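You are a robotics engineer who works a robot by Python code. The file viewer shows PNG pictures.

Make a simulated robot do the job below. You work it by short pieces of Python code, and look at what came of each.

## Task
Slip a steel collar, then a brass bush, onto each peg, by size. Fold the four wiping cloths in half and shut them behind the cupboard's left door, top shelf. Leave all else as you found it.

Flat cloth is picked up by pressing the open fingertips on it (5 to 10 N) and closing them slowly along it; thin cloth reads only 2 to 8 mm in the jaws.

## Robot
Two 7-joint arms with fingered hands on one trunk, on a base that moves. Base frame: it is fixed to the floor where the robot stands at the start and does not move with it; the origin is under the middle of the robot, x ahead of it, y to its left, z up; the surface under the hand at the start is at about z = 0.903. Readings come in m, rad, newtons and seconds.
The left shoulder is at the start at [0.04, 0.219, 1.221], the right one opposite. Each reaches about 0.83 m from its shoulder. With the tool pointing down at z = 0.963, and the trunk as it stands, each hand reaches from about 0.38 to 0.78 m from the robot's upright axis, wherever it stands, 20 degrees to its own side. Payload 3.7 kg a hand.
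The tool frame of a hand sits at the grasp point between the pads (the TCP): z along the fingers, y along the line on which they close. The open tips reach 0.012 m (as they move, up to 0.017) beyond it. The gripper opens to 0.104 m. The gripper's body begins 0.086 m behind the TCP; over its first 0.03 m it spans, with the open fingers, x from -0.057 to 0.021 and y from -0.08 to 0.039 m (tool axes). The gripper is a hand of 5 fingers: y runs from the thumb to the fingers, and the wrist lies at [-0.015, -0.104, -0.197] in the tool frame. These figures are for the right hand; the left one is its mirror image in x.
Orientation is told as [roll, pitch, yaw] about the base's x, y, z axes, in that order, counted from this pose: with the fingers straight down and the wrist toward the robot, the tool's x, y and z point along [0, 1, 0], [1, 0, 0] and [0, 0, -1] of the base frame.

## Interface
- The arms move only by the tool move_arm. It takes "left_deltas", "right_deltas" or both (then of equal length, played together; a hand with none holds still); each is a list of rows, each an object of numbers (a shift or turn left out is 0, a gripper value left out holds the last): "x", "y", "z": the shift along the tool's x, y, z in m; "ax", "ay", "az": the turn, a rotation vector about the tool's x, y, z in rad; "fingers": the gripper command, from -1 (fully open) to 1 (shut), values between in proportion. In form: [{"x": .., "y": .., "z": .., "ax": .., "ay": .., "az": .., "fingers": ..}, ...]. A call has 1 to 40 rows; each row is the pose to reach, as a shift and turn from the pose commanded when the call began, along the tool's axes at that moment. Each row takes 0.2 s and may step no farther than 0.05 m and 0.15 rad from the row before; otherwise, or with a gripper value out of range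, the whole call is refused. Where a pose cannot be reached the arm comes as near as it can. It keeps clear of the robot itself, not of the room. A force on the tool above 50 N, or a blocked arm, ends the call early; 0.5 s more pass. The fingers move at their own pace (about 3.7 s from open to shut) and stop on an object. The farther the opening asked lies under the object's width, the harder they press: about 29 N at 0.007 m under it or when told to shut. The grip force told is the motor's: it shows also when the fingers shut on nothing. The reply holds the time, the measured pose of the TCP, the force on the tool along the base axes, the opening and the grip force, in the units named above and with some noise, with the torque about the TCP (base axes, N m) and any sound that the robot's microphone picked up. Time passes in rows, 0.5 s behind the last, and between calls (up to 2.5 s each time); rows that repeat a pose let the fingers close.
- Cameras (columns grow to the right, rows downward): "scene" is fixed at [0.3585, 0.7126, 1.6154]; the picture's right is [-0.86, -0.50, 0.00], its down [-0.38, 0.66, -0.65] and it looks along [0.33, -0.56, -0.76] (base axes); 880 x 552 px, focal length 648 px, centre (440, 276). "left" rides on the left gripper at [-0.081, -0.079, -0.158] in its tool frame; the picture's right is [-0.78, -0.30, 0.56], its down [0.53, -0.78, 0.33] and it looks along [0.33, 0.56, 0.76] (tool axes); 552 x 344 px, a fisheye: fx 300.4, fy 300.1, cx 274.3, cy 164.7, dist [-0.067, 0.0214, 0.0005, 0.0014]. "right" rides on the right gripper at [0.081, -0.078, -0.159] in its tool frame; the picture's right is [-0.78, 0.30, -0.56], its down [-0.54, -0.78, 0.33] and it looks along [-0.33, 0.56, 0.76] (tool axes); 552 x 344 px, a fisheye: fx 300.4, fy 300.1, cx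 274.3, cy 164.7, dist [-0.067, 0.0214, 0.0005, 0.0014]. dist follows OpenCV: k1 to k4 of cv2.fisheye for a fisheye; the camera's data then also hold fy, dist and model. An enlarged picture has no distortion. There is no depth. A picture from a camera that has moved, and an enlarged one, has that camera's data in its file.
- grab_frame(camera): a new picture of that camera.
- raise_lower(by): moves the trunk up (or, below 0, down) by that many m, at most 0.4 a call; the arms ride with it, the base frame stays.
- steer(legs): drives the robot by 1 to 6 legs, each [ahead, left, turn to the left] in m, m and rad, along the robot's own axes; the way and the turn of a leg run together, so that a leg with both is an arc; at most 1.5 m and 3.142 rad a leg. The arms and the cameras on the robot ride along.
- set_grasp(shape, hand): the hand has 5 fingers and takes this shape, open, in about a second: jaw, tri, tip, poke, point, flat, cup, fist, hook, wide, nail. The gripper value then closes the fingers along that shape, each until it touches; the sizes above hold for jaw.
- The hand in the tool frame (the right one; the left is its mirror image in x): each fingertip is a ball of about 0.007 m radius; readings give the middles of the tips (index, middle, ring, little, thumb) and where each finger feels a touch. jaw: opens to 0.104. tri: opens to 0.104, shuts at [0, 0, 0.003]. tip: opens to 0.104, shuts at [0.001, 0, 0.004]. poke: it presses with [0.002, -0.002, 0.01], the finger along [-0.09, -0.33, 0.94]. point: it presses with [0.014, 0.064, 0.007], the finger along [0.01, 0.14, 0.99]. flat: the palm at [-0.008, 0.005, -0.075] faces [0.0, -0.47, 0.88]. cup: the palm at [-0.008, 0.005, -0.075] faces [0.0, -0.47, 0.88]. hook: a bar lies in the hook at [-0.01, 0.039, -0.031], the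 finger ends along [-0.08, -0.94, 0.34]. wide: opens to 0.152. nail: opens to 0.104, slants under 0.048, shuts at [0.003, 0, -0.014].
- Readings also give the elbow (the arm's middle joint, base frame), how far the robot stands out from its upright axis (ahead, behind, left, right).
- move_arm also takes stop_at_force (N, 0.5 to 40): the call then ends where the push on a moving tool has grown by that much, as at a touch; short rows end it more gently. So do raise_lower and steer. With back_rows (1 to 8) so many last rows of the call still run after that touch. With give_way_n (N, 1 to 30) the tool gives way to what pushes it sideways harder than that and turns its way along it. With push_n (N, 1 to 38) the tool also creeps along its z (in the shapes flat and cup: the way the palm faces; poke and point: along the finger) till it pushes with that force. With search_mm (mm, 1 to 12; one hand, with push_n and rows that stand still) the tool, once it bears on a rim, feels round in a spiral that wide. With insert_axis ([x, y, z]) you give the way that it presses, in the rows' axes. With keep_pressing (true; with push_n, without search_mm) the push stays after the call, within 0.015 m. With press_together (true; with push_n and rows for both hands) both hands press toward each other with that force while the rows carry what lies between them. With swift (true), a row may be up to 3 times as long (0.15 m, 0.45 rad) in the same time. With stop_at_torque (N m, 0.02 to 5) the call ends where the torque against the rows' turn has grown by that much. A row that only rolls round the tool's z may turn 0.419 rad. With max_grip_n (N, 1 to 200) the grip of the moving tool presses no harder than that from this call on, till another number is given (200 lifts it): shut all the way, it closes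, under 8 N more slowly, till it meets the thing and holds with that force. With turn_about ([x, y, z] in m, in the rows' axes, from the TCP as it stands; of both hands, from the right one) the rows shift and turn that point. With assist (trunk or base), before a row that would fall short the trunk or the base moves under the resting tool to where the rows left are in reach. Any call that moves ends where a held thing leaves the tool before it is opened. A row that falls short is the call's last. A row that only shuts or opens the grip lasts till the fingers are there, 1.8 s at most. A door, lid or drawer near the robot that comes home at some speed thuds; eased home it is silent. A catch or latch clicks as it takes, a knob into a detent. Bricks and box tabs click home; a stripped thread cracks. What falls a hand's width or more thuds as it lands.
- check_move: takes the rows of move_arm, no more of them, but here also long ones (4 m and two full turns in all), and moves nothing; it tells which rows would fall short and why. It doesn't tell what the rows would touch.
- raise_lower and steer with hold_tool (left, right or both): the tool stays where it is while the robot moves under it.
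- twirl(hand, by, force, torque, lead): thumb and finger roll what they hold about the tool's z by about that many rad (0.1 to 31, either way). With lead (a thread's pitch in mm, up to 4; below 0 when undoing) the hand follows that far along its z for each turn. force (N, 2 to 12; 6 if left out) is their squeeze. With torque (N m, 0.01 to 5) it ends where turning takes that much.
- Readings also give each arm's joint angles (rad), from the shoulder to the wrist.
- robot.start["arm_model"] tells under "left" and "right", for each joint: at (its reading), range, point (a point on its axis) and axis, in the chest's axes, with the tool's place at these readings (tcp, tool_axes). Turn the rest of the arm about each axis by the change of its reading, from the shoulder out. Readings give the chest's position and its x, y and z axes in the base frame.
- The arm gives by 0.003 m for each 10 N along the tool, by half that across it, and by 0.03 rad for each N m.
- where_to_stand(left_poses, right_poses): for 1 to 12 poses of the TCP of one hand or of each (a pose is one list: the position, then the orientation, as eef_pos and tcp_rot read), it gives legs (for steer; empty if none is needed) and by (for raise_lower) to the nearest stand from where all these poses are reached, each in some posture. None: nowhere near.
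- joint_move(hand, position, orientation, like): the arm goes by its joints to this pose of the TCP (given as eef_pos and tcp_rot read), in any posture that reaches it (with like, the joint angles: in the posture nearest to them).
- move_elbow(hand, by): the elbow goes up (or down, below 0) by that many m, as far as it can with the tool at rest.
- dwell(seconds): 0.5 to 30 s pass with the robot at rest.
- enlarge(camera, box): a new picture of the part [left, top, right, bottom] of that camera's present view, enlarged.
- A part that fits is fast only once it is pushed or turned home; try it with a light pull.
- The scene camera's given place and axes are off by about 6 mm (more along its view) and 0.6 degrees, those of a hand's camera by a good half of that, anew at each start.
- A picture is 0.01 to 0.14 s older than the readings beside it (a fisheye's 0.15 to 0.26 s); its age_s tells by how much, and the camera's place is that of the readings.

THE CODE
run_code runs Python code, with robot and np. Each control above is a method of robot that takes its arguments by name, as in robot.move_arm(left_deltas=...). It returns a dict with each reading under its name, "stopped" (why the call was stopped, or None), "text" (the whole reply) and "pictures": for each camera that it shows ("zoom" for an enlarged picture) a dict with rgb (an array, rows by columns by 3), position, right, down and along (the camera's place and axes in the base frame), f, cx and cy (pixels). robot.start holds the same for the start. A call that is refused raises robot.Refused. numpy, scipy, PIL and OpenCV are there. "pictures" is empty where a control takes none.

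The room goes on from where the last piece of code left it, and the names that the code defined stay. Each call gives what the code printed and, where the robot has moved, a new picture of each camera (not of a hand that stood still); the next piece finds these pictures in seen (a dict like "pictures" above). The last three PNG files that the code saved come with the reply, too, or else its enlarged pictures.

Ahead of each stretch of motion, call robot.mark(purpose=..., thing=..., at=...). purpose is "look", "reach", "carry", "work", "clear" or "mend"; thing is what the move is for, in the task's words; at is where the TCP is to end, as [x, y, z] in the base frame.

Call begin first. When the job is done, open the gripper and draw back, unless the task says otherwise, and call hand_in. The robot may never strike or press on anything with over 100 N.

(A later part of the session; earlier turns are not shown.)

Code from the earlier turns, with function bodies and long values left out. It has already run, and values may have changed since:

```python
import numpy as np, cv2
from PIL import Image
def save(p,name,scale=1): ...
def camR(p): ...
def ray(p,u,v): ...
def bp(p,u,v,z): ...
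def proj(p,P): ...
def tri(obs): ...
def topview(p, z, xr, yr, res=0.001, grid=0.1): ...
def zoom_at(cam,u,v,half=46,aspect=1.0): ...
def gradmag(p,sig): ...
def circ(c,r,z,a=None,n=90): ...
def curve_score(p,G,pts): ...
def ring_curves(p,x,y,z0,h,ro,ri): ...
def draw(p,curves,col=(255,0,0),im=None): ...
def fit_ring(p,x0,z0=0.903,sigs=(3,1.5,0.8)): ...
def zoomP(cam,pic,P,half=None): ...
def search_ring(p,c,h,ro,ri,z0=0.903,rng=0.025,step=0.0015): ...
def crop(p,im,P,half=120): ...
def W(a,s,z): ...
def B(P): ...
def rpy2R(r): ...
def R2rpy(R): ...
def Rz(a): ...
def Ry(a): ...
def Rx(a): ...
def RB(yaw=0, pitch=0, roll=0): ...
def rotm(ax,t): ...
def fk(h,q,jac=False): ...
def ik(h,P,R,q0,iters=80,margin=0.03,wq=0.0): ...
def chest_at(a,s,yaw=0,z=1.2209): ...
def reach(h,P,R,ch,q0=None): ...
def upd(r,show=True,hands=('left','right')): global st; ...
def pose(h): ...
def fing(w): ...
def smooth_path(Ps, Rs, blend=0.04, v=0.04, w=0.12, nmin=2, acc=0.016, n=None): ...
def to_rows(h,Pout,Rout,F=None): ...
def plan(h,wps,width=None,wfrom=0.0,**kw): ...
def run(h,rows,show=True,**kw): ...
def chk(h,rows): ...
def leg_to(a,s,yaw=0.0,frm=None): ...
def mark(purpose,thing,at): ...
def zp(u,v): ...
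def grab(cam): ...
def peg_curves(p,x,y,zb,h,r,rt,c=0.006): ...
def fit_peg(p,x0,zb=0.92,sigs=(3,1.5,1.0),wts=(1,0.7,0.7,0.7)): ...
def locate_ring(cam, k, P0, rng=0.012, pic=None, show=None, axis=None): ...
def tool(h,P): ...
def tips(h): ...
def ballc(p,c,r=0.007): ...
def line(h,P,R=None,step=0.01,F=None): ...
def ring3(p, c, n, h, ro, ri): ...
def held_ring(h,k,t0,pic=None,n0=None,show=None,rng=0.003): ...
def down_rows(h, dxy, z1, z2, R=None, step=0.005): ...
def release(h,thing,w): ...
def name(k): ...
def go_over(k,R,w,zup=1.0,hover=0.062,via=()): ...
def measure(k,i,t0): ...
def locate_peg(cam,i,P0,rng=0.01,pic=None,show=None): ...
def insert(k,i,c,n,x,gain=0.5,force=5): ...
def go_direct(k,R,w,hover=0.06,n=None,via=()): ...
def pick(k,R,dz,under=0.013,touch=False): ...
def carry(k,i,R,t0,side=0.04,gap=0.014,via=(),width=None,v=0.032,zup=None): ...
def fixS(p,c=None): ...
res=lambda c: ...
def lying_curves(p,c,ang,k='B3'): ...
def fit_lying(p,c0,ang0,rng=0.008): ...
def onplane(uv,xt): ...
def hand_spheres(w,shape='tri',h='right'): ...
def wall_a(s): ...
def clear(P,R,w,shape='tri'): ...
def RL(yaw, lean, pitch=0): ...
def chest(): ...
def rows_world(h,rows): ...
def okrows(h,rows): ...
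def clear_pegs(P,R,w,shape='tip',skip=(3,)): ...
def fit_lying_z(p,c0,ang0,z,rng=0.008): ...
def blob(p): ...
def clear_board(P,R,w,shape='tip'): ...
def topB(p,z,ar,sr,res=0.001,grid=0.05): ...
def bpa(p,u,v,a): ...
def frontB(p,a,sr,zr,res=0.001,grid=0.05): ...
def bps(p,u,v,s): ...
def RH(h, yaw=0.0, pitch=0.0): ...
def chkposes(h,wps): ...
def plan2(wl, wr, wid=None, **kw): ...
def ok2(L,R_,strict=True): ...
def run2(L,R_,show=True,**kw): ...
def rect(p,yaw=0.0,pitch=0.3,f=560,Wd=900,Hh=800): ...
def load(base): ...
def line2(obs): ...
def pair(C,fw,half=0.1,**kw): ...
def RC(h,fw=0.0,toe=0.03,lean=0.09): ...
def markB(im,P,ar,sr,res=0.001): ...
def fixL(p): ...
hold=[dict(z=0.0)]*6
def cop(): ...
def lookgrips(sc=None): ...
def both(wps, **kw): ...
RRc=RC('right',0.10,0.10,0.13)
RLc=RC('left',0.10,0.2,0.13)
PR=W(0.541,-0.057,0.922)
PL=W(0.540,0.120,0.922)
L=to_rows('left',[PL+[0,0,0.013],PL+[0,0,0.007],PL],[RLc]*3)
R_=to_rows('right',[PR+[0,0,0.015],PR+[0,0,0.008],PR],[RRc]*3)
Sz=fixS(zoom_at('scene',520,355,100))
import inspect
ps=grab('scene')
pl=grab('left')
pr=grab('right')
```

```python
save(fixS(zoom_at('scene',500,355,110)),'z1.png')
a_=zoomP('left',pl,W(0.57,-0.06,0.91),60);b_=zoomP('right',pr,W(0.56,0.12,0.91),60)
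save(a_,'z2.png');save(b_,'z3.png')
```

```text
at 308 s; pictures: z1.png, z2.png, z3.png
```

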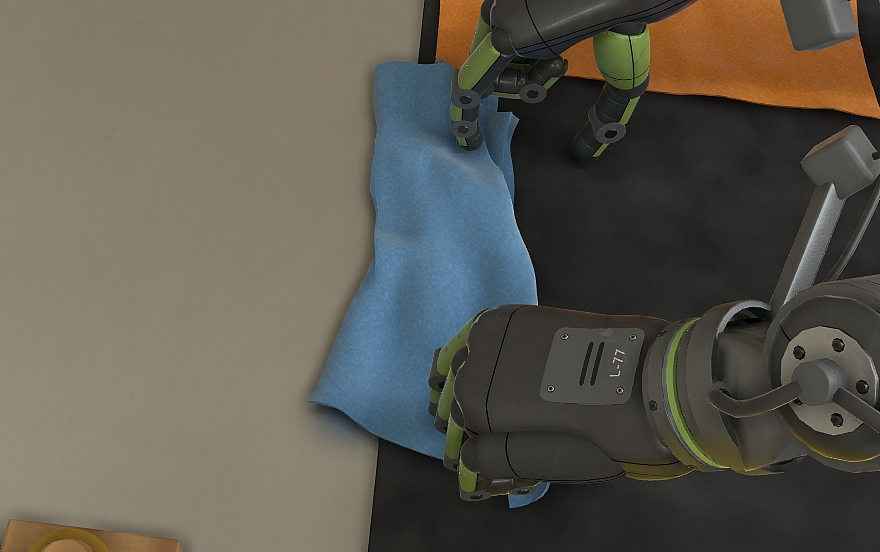

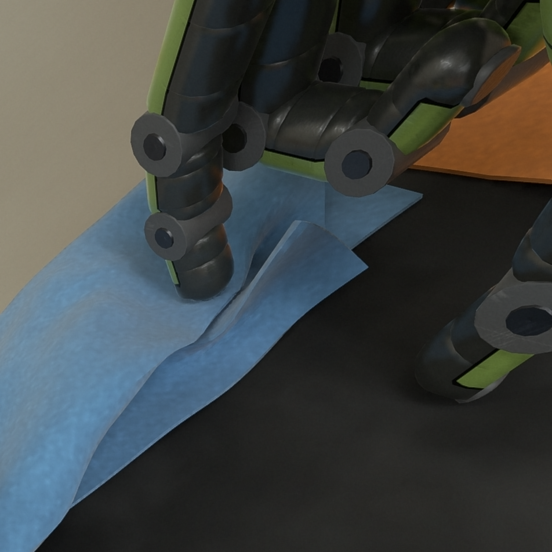

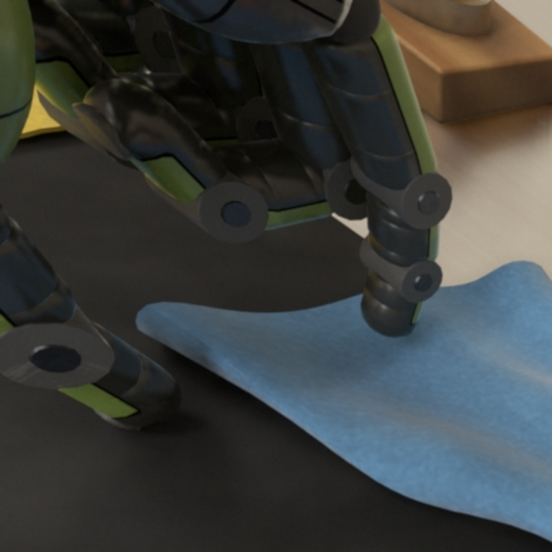

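```python
mark('reach','blue wiping cloth',pose('right')[0])
r=run2([dict(fingers=1.0)]*3,[dict(fingers=1.0)]*3)
for h in ('left','right'): print(h,np.array([B(t) for t in tips(h)])[[0,4]].round(4))
pl=grab('left');pr=grab('right')
save(fixS(zoom_at('scene',500,355,110)),'z1.png')
a_=zoomP('left',pl,pose('right')[0],60);b_=zoomP('right',pr,pose('left')[0],60)
Image.fromarray(np.hstack([a_['rgb'],b_['rgb']])).save('z3.png');lookgrips()
```

```text
t 311.9 stopped: None | base [-0.1093  0.2145  0.018 ] chest z 1.2229
  left B [0.5403 0.1181 0.9142] rpy [-0.113 -0.094 -0.187] F [-0.5, -1.0, 1.1] w 0.0 gf 29.4 elb [0.229 0.396 1.133]
  right B [ 0.5414 -0.0565  0.9157] rpy [ 0.12  -0.098  0.113] F [-0.2, -0.7, 1.5] w 0.0 gf 29.2 elb [ 0.14  -0.132  1.02 ]
  > left joints allow a turn about the tool's z of: [0.524, -0.698]
  > right joints allow a turn about the tool's z of: [1.92, -1.047]
  > stops so far: 2
left [[0.5444 0.1155 0.9106]
 [0.5332 0.1198 0.9094]]
right [[ 0.5445 -0.0532  0.9124]
 [ 0.5321 -0.0576  0.911 ]]
at 312 s; pictures: scene, right, left, z1.png, z3.png, z2.png
```

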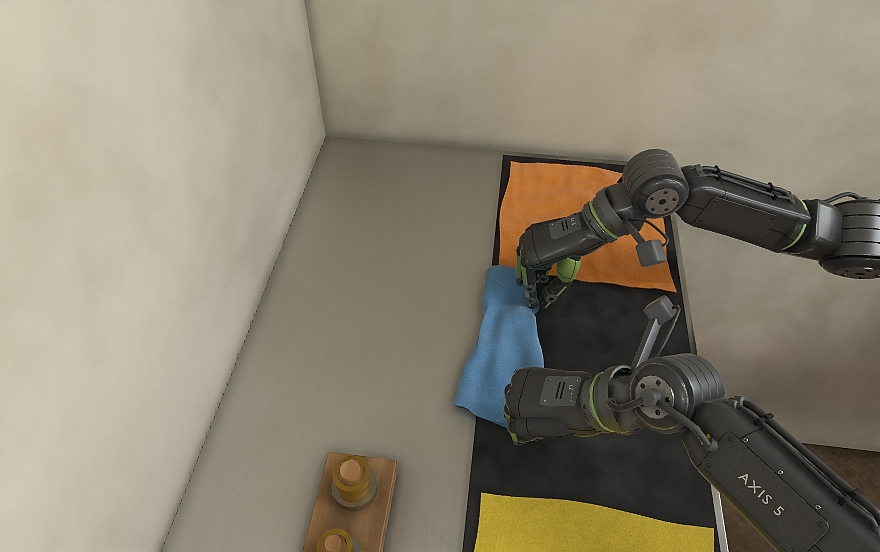

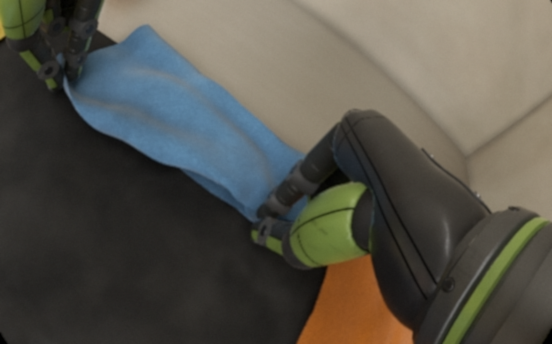

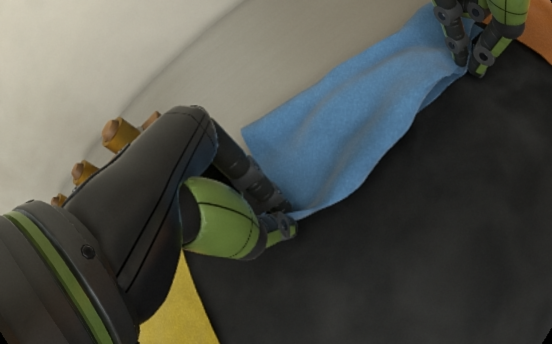

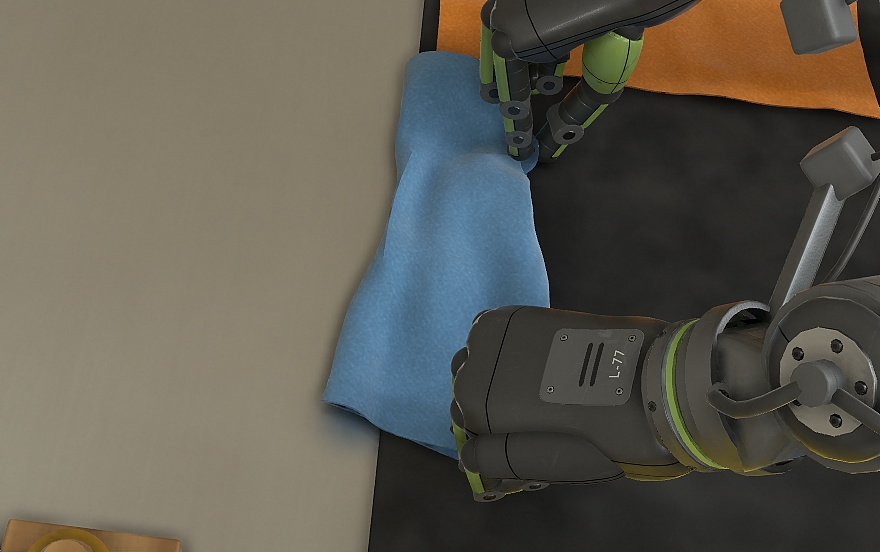

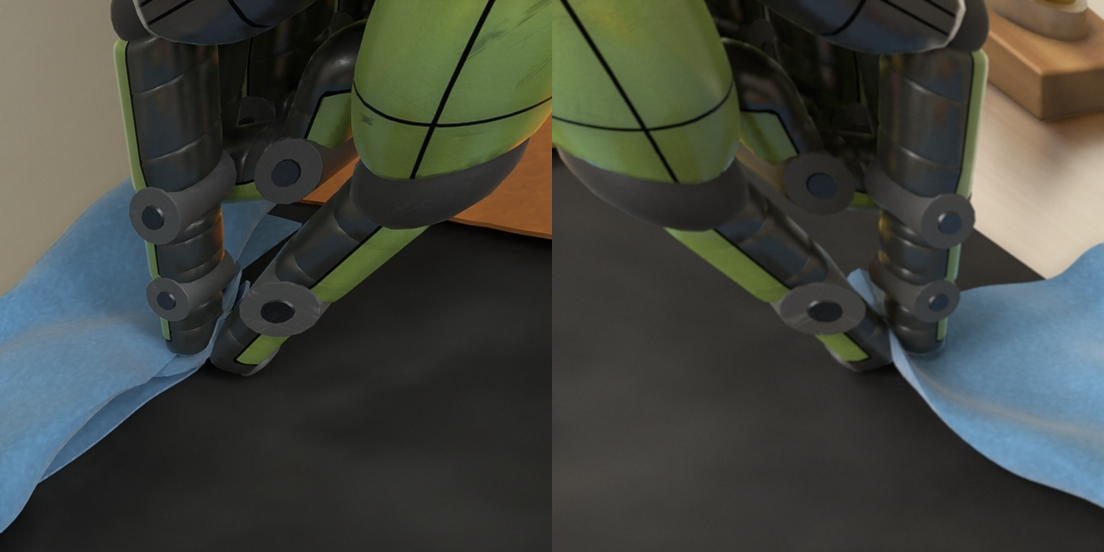

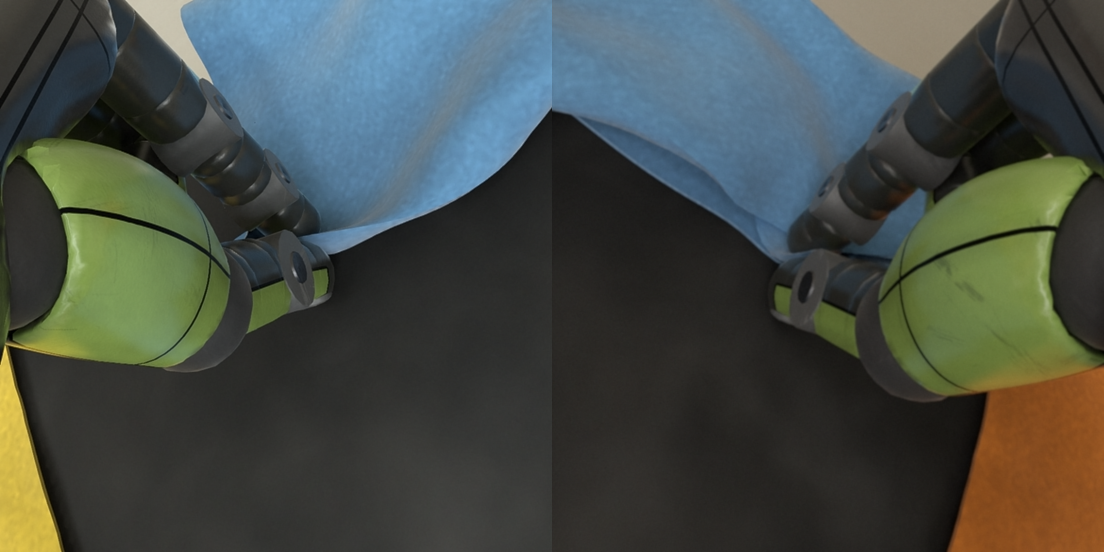

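```python
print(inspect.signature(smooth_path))
pL,_=pose('left');pR,_=pose('right')
def two(a,z,fw,sl=0.118,sr=-0.056,toe=0.15,lean=0.13):
    return (W(a,sl,z),RC('left',fw,toe,lean)),(W(a,sr,z),RC('right',fw,toe,lean))
wp=[two(0.535,0.97,0.15),two(0.49,1.08,0.4),two(0.44,1.155,0.55)]
L,R_=plan2([w[0] for w in wp],[w[1] for w in wp],v=0.12)
print(len(L),ok2(L,R_,False))
```

```text
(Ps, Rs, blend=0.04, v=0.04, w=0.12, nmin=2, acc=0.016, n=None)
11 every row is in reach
at 312 s; pictures: scene
```

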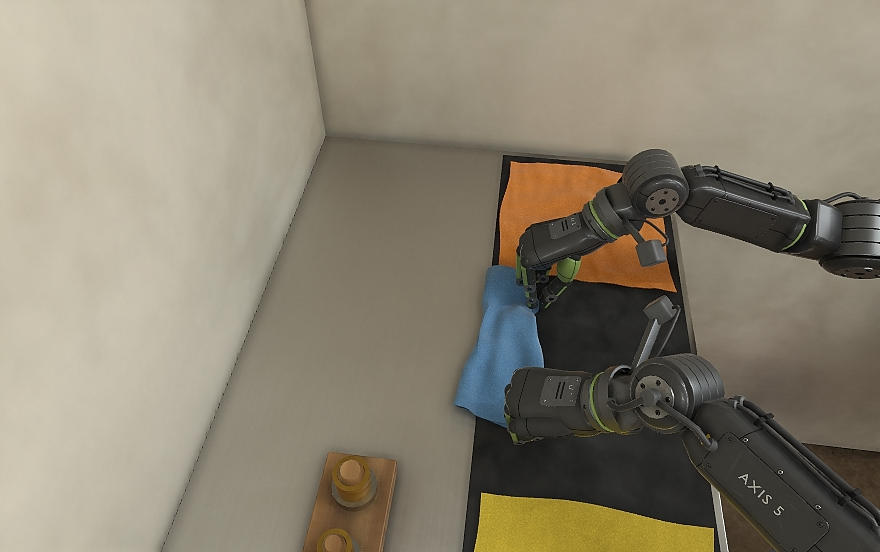

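```python
L,R_=plan2([w[0] for w in wp],[w[1] for w in wp],v=0.025,acc=0.008)
print(len(L),ok2(L,R_))
mark('mend','blue wiping cloth',wp[-1][1][0])
r=run2(L,R_)
pl=grab('left');pr=grab('right')
a_=zoomP('left',pl,pose('right')[0],60);b_=zoomP('right',pr,pose('left')[0],60)
Image.fromarray(np.hstack([a_['rgb'],b_['rgb']])).save('z3.png');lookgrips()
```

```text
14 every row is in reach
t 315.2 stopped: None | base [-0.1092  0.2144  0.018 ] chest z 1.2222
  left B [0.4391 0.1185 1.1547] rpy [-0.042 -0.539 -0.167] F [-0.2, -0.4, -0.2] w 0.0 gf 29.2 elb [0.243 0.466 1.238]
  right B [ 0.4388 -0.0551  1.1537] rpy [ 0.037 -0.546  0.183] F [0.2, -0.6, -0.9] w 0.0 gf 12.9 elb [ 0.099 -0.195  1.034]
  > left joints allow a turn about the tool's z of: [2.967, -1.92]
  > right joints allow a turn about the tool's z of: [1.047, -3.491]
  > stops so far: 2
at 318 s; pictures: scene, right, left, z3.png, z2.png
```

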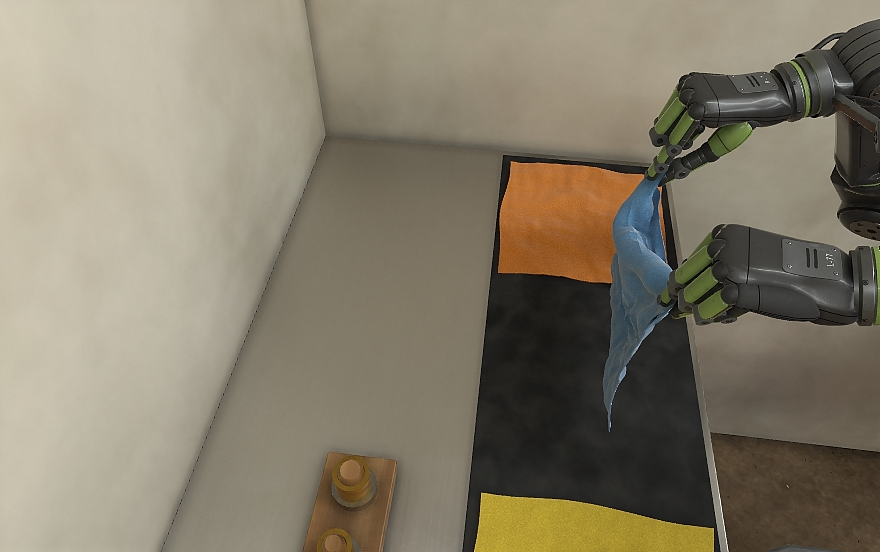

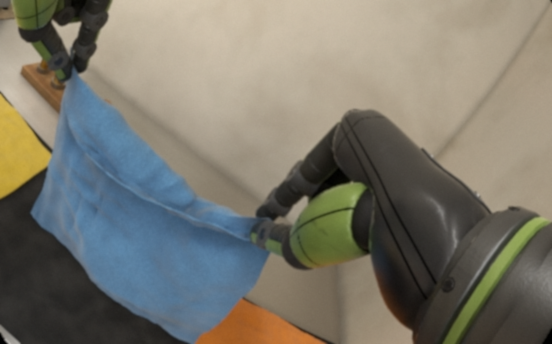

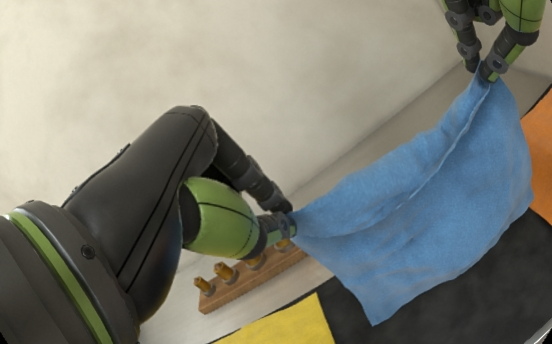

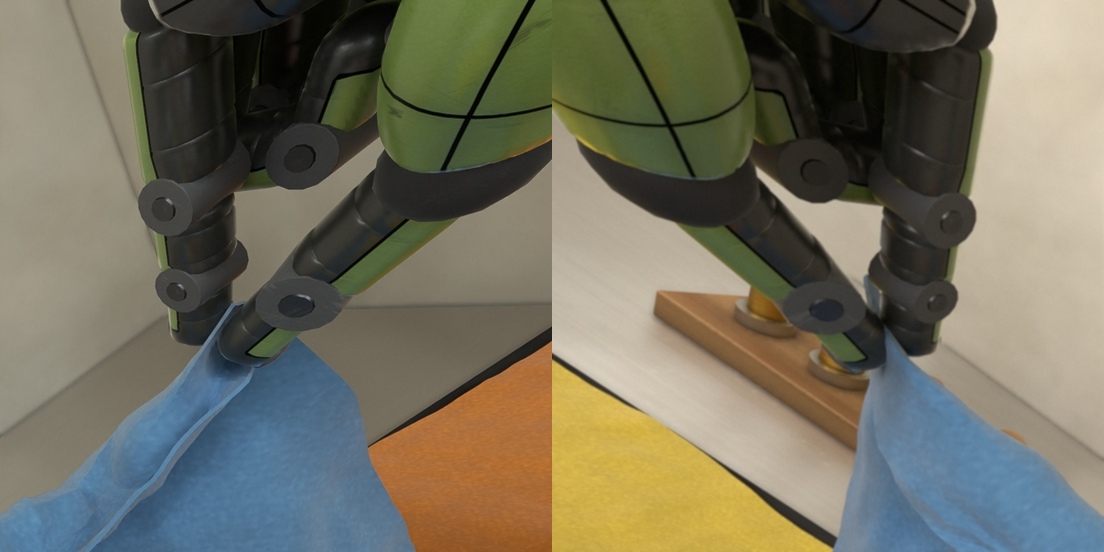

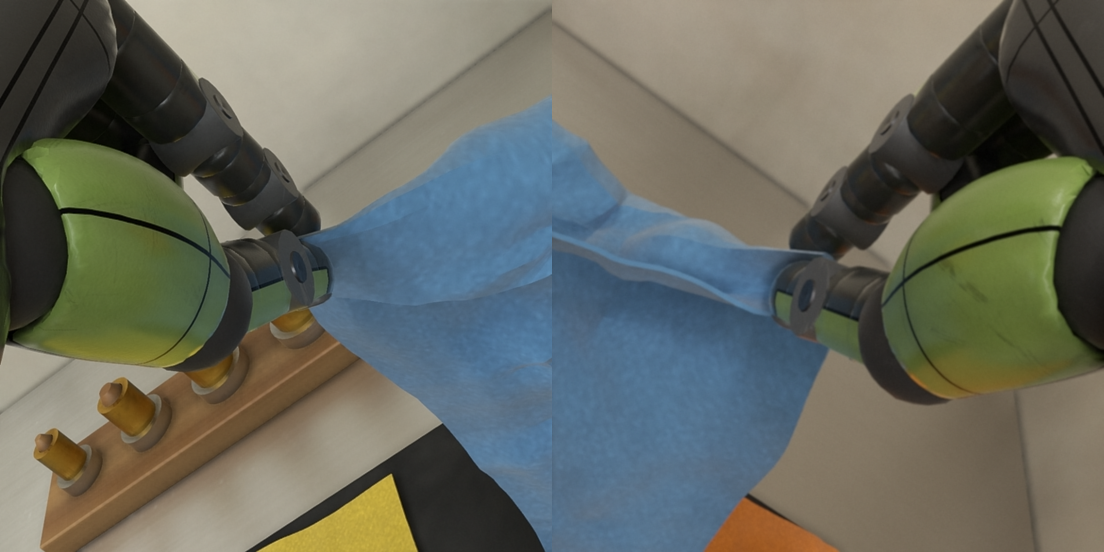

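```python
pl=grab('left');pr=grab('right');ps=grab('scene')
a_=zoomP('left',pl,pose('right')[0],30);b_=zoomP('right',pr,pose('left')[0],30)
Image.fromarray(np.hstack([a_['rgb'],b_['rgb']])).save('z3.png')
Image.fromarray(np.vstack([np.array(Image.fromarray(p['rgb']).resize((1104,688),Image.LANCZOS)) for p in (pl,pr)])).save('z1.png')
zs=zoom_at('scene',640,300,150);save(zs,'z2.png')
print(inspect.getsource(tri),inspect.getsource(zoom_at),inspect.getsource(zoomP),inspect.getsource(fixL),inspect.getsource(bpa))
```

```text
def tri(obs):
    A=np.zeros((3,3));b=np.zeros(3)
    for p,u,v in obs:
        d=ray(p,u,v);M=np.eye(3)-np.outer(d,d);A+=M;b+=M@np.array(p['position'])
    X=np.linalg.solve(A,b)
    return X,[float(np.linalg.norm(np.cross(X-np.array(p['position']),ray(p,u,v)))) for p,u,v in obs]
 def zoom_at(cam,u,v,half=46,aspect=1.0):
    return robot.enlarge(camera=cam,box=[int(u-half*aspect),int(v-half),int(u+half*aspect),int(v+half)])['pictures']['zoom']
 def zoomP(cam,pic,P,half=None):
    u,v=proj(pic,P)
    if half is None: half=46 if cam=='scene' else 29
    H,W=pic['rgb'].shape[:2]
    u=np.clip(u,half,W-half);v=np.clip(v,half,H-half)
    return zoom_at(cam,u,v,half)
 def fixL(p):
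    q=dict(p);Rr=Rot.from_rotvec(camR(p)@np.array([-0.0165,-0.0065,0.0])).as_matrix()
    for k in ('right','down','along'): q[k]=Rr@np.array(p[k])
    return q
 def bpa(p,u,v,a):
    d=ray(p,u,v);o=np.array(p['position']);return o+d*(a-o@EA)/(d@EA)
at 318 s; pictures: z3.png, z1.png, z2.png
```

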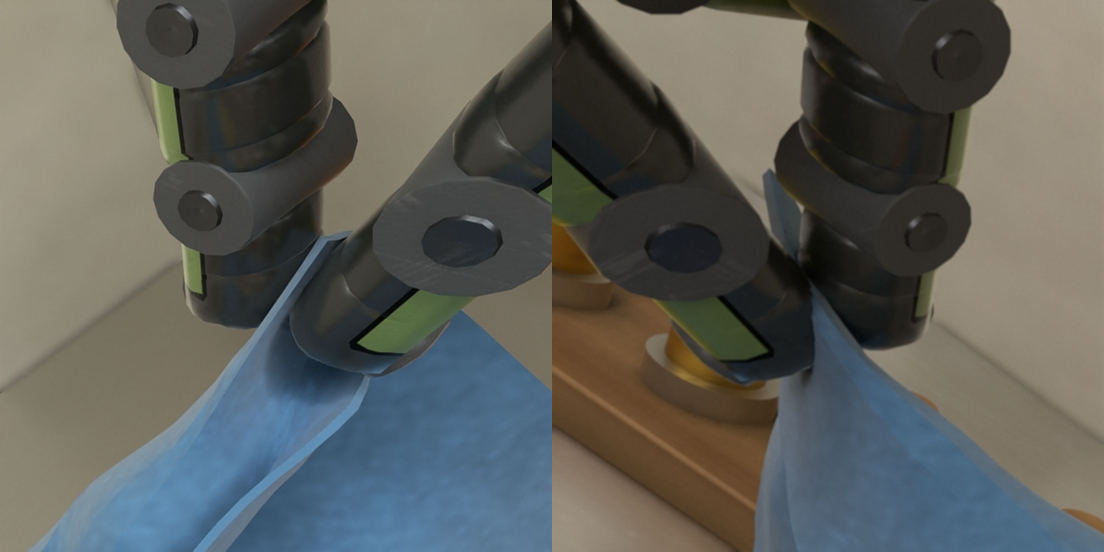

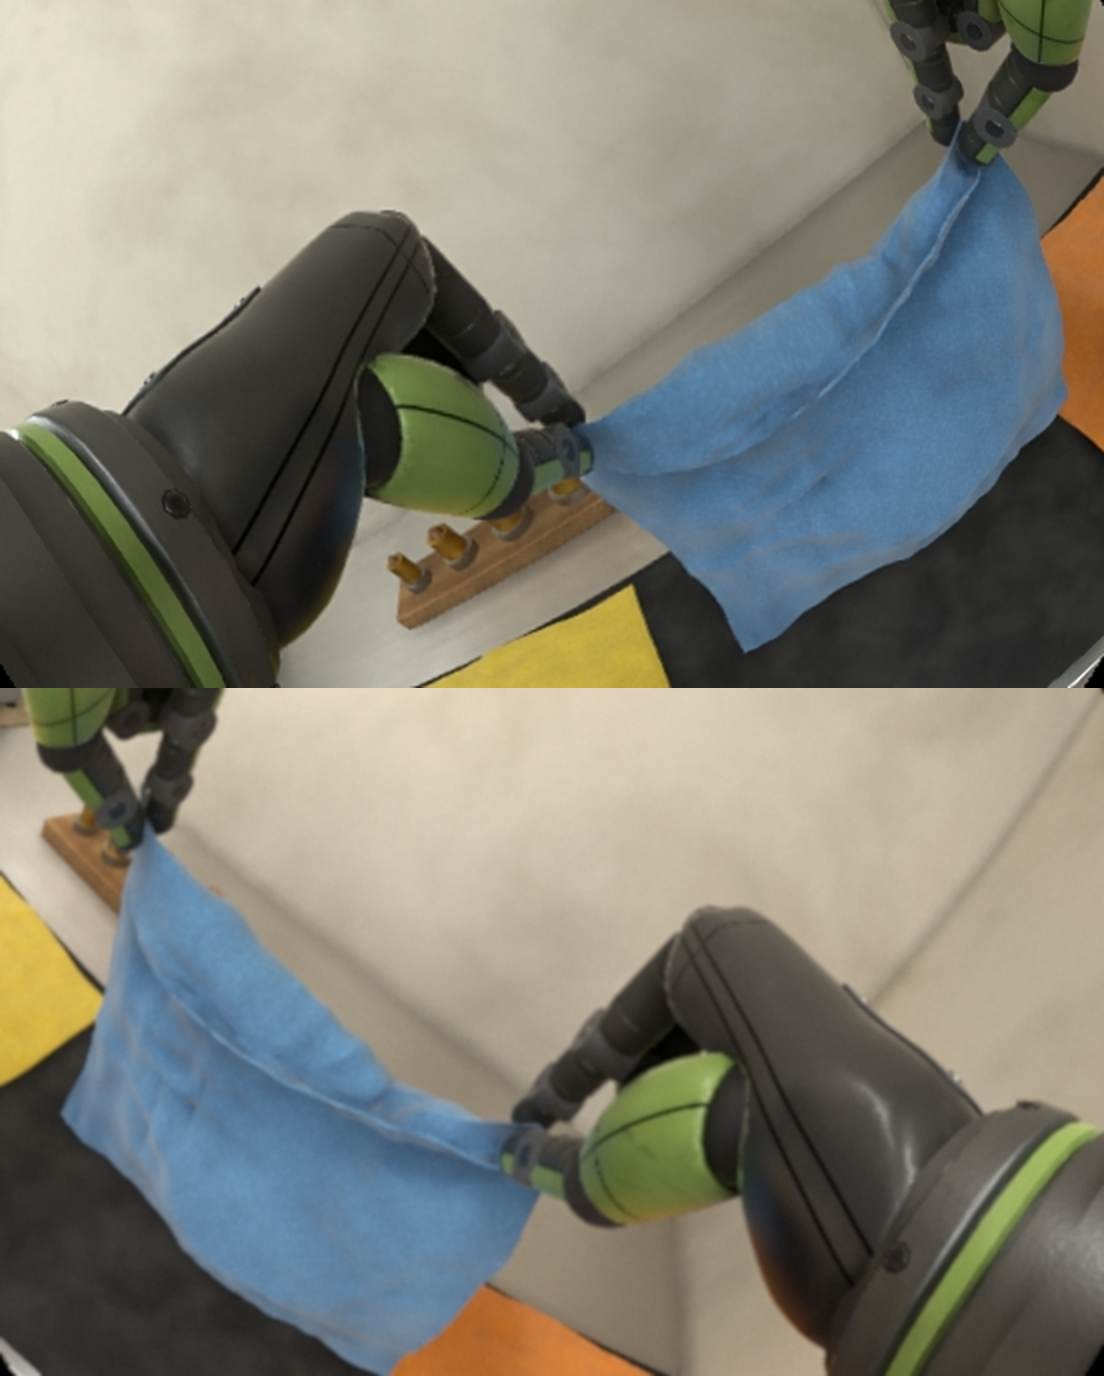

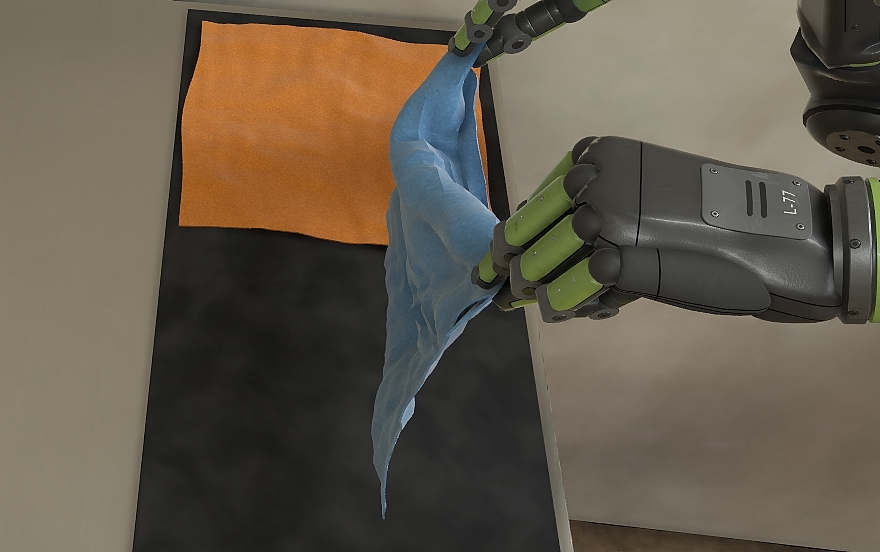

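```python
fl=fixL(pl);fs=fixS(zs)
X,e=tri([(fl,373.5,325),(pr,31,212.5),(fs,383,518)]);print('left bottom',B(X),e)
for a in (0.44,0.46,0.48): print('right bottom',B(bpa(fl,533.5,198.5,a)),B(bpa(pr,195,346,a)))
X,e=tri([(fl,533.5,198.5),(pr,195,346)]);print('right bottom',B(X),e)
# flap edge
for (u,v) in [(310,237),(350,232),(400,207),(440,160),(470,120),(488,88)]: print('flap',B(bpa(fl,u,v,0.445)))
for (u,v) in [(310,207),(350,177),(400,152),(440,122),(465,85)]: print('ridge',B(bpa(fl,u,v,0.46)))
```

```text
left bottom [0.4532 0.1422 0.9447] [0.004814019134601772, 0.005552486535325715, 0.0017745563828004951]
right bottom [ 0.44   -0.0982  0.9622] [ 0.44   -0.0986  0.9542]
right bottom [ 0.46   -0.1188  0.9265] [ 0.46   -0.1095  0.9179]
right bottom [ 0.48   -0.1393  0.8909] [ 0.48   -0.1205  0.8817]
right bottom [ 0.435  -0.0949  0.9673] [0.0018928005541449119, 0.0018928005541449314]
flap [0.445  0.115  1.1203]
flap [0.445  0.0902 1.1023]
flap [0.445  0.0483 1.0924]
flap [0.445  0.0023 1.1042]
flap [ 0.445  -0.0372  1.1144]
flap [ 0.445  -0.0668  1.1256]
ridge [0.46   0.1034 1.132 ]
ridge [0.46   0.0668 1.1327]
ridge [0.46   0.0247 1.1231]
ridge [ 0.46   -0.0175  1.121 ]
ridge [ 0.46   -0.0547  1.1322]
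at 318 s; pictures: none, as the robot has not moved
```

```python
def two2(a,z,fw,sc=0.05,half=0.102,dz=0.008,toe=0.08,lean=0.10,da=0.0):
    return (W(a+da,sc+half,z+dz),RC('left',fw,toe,lean)),(W(a-da,sc-half,z-dz),RC('right',fw,toe,lean))
wp=[two2(0.53,1.135,0.40,sc=0.045,half=0.098),two2(0.51,1.085,0.30),two2(0.39,0.975,0.05)]
L,R_=plan2([w[0] for w in wp],[w[1] for w in wp],v=0.016,acc=0.006,blend=0.03)
print(len(L),ok2(L,R_))
mark('work','blue wiping cloth',wp[-1][1][0])
r=run2(L,R_)
def cross(half=60):
    global pl,pr
    pl=grab('left');pr=grab('right')
    a_=zoomP('left',pl,pose('right')[0],half);b_=zoomP('right',pr,pose('left')[0],half)
    Image.fromarray(np.hstack([a_['rgb'],b_['rgb']])).save('z3.png')
cross()
zs=zoom_at('scene',590,360,120);save(zs,'z2.png')
```

```text
23 every row is in reach
t 322.6 stopped: None | base [-0.1092  0.2144  0.018 ] chest z 1.2232
  left B [0.3909 0.1527 0.9822] rpy [-0.094 -0.058 -0.067] F [0.1, -0.3, -0.1] w 0.0 gf 28.9 elb [0.235 0.486 1.158]
  right B [ 0.3904 -0.0514  0.967 ] rpy [ 0.098 -0.051  0.087] F [0.5, -0.4, -0.3] w 0.0 gf 12.6 elb [ 0.051 -0.189  0.997]
  > left joints allow a turn about the tool's z of: [2.793, -1.92]
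  > right joints allow a turn about the tool's z of: [0.873, -3.491]
  > stops so far: 2
at 323 s; pictures: scene, right, left, z3.png, z2.png
```

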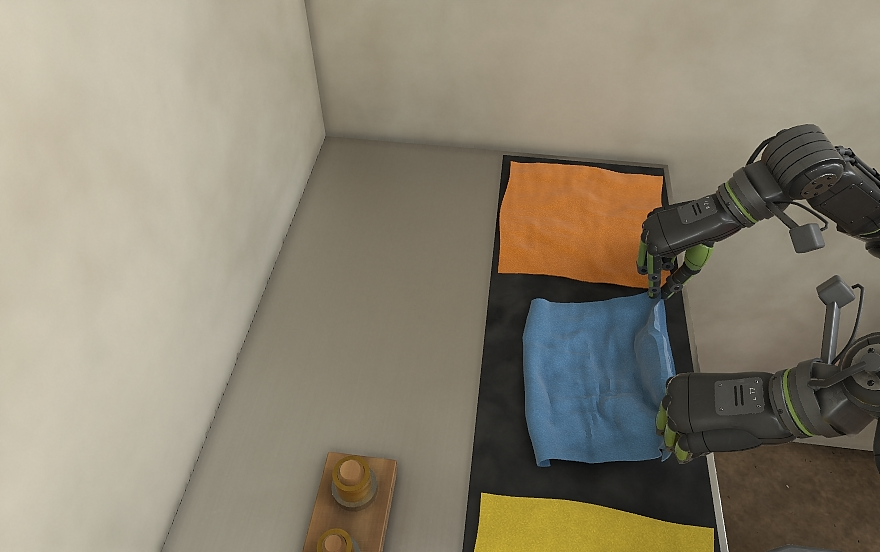

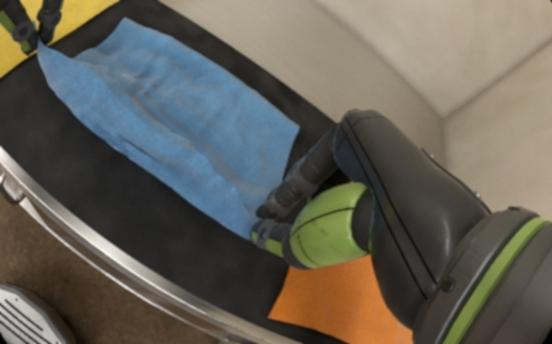

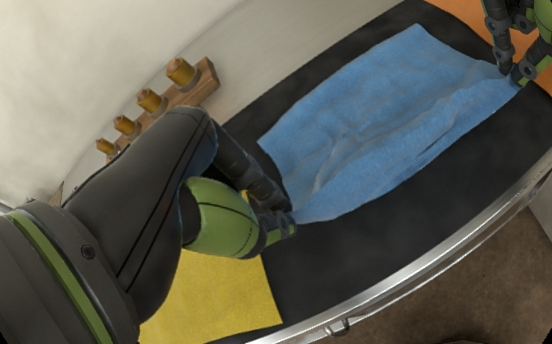

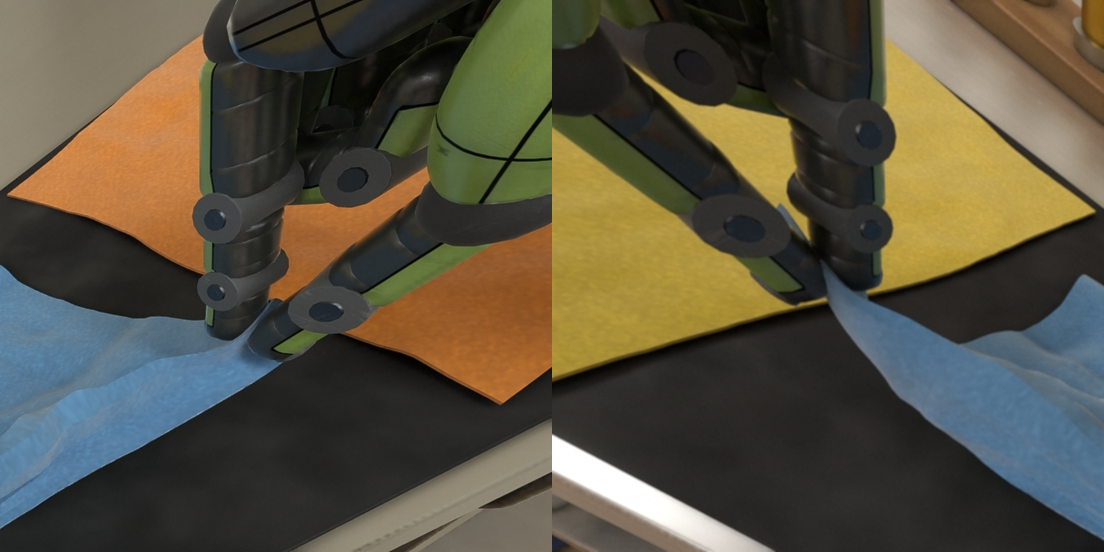

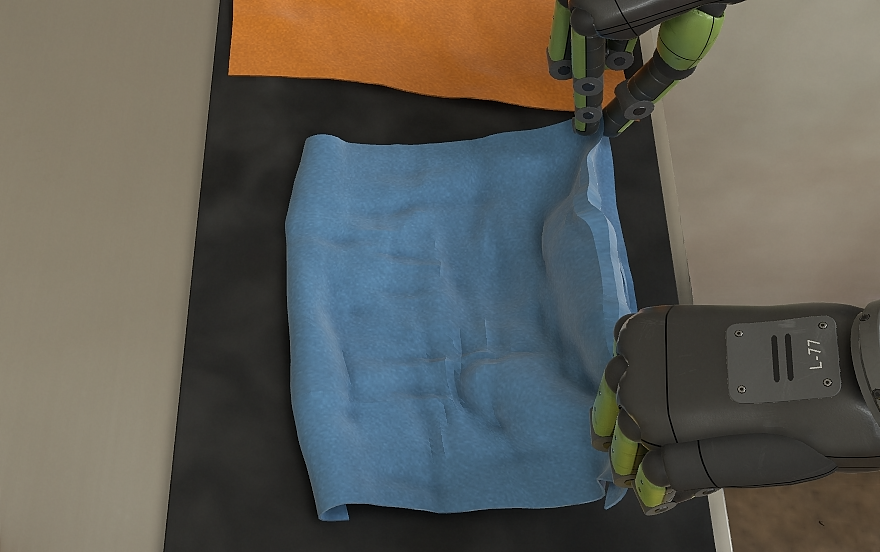

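```python
save(zoom_at('scene',655,350,60),'z1.png')
a_=zoomP('left',pl,W(0.40,0.0,0.955),55);b_=zoomP('right',pr,W(0.40,0.09,0.955),55)
Image.fromarray(np.hstack([a_['rgb'],b_['rgb']])).save('z2.png')
Image.fromarray(topB(fixS(zs),0.908,(0.32,0.62),(-0.13,0.23),0.0005)).save('z3.png')
```

```text
at 323 s; pictures: z1.png, z2.png, z3.png
```

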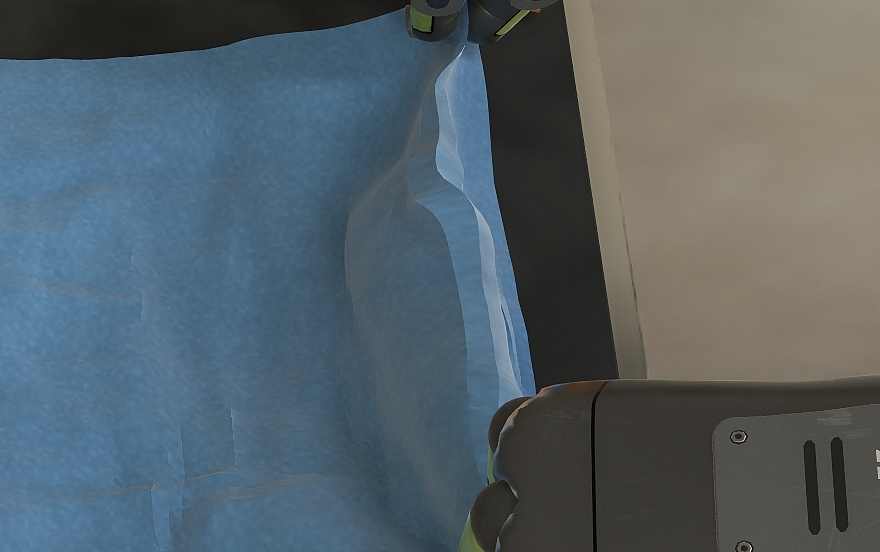

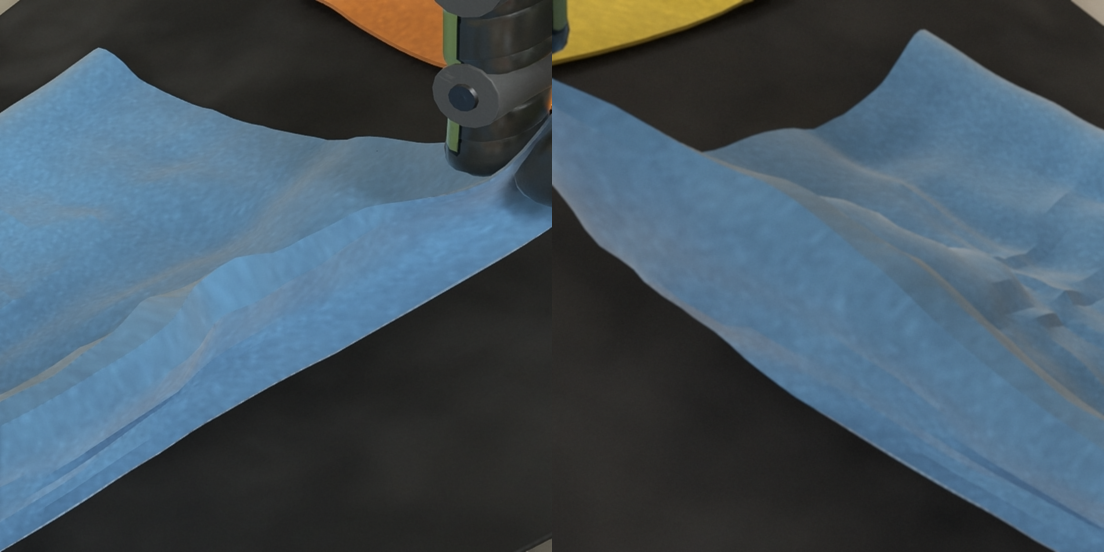

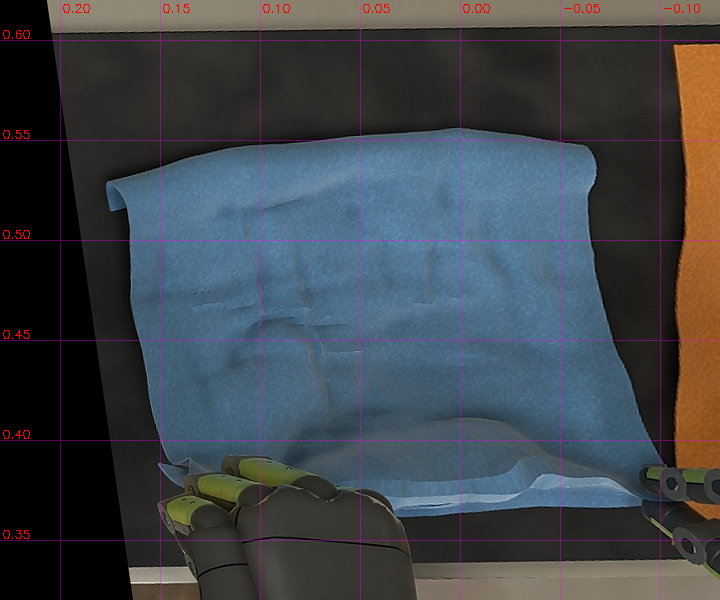

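```python
wp=[two2(0.29,0.965,0.05,dz=0.002,half=0.105)]
L,R_=plan2([w[0] for w in wp],[w[1] for w in wp],v=0.016,acc=0.006,blend=0.03)
print(len(L),ok2(L,R_))
mark('work','blue wiping cloth',wp[-1][1][0])
r=run2(L,R_)
cross()
zs=zoom_at('scene',620,380,120);save(zs,'z2.png')
Image.fromarray(topB(fixS(zs),0.905,(0.28,0.58),(-0.13,0.23),0.0005)).save('z1.png')
```

```text
10 every row is in reach
t 325.2 stopped: None | base [-0.1092  0.2144  0.018 ] chest z 1.2235
  left B [0.2902 0.1547 0.9673] rpy [-0.1   -0.047 -0.066] F [0.5, -1.5, -0.6] w 0.0 gf 29.1 elb [0.23  0.487 1.14 ]
  right B [ 0.2907 -0.0554  0.9633] rpy [ 0.1   -0.051  0.089] F [0.2, 0.6, -0.5] w 0.0 gf 12.9 elb [-0.036 -0.214  0.99 ]
  > left joints allow a turn about the tool's z of: [4.363, -1.396]
  > right joints allow a turn about the tool's z of: [0.698, -3.84]
  > stops so far: 2
at 325 s; pictures: scene, right, left, z3.png, z2.png, z1.png
```

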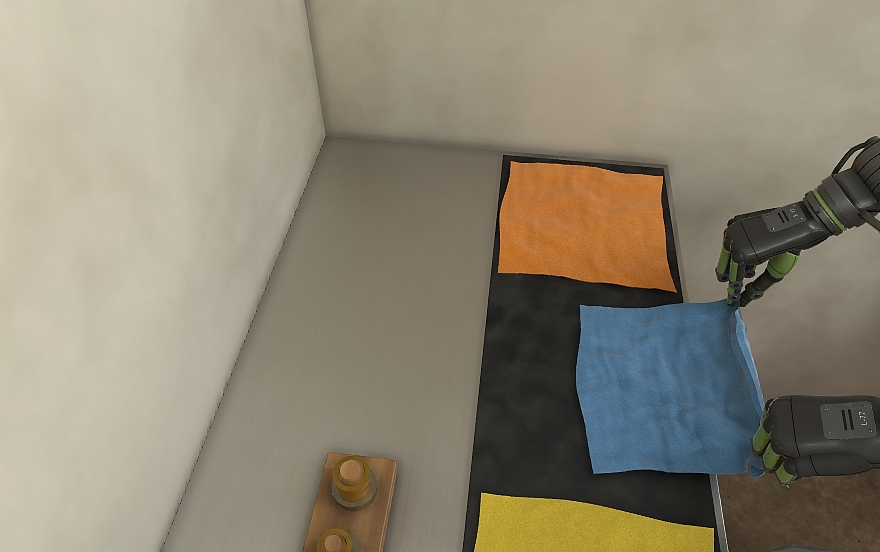

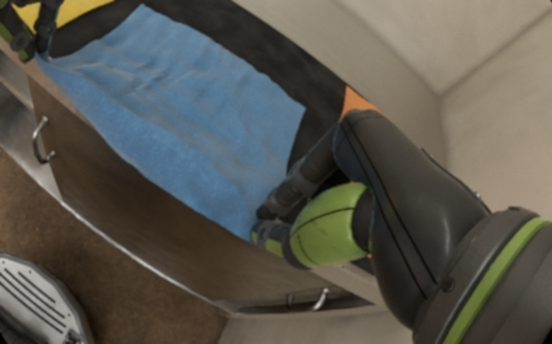

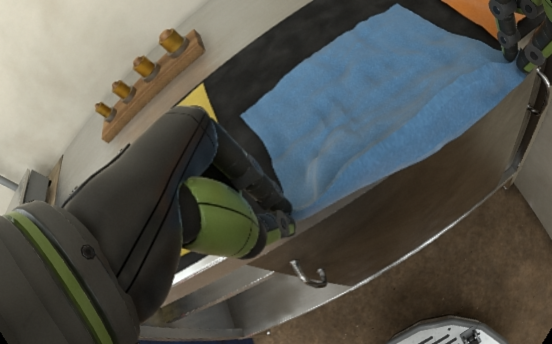

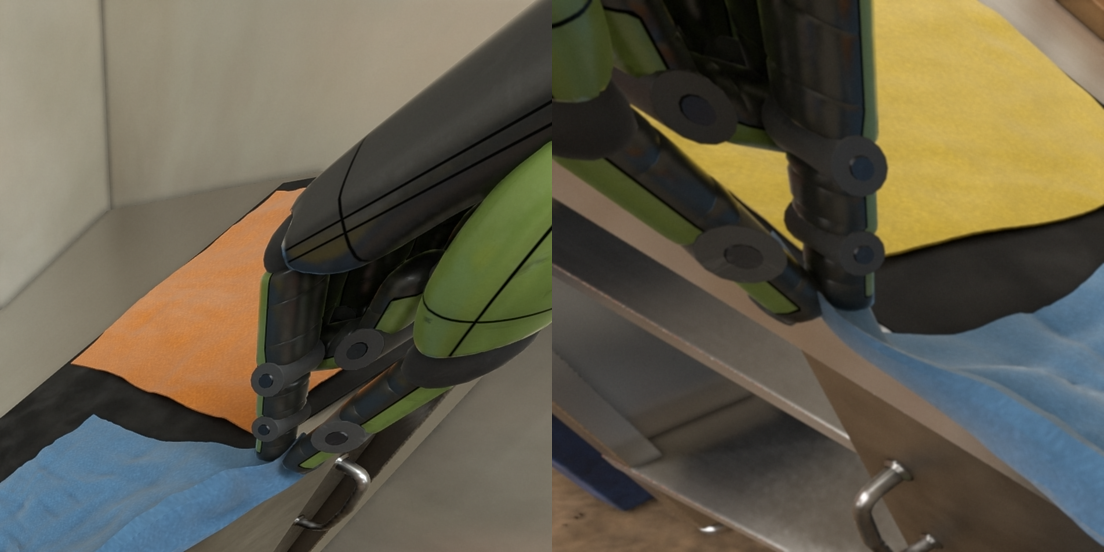

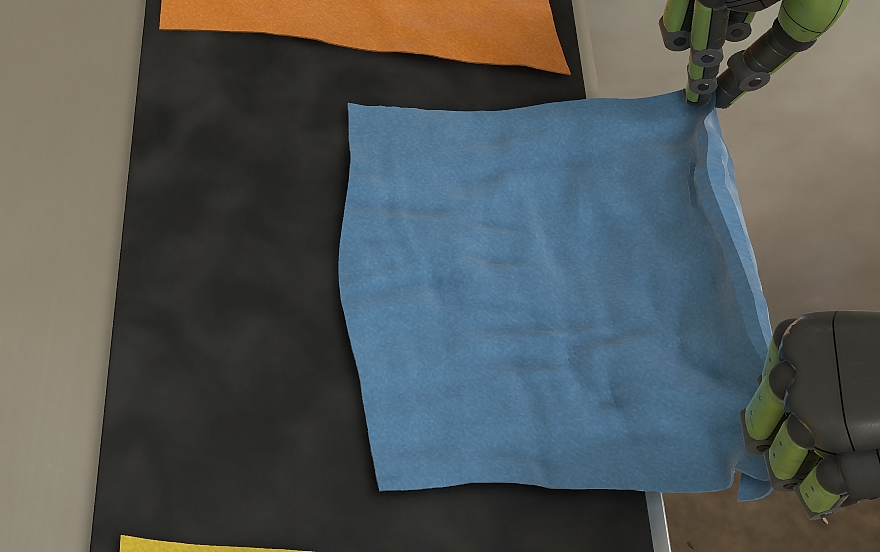

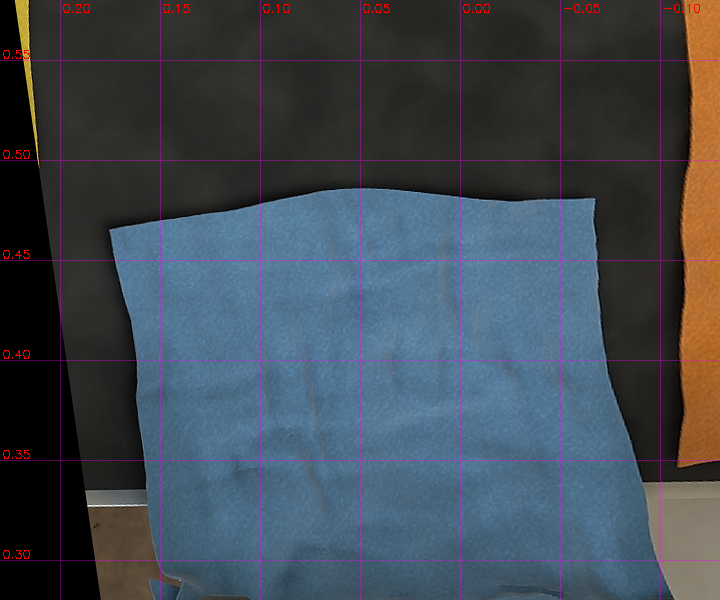

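```python
save(zoom_at('scene',745,385,95),'z1.png')
a_=zoomP('left',pl,pose('right')[0]+W(0,0.02,-0.01),30);b_=zoomP('right',pr,pose('left')[0]+W(0,-0.02,-0.01),30)
c_=zoomP('left',pl,pose('left')[0]+W(0,-0.02,-0.01),60);d_=zoomP('right',pr,pose('right')[0]+W(0,0.02,-0.01),60)
Image.fromarray(np.vstack([np.hstack([a_['rgb'],b_['rgb']]),np.hstack([c_['rgb'],d_['rgb']])])).save('z2.png')
save(zoom_at('scene',752,462,46),'z3.png')
```

```text
at 325 s; pictures: z1.png, z2.png, z3.png
```

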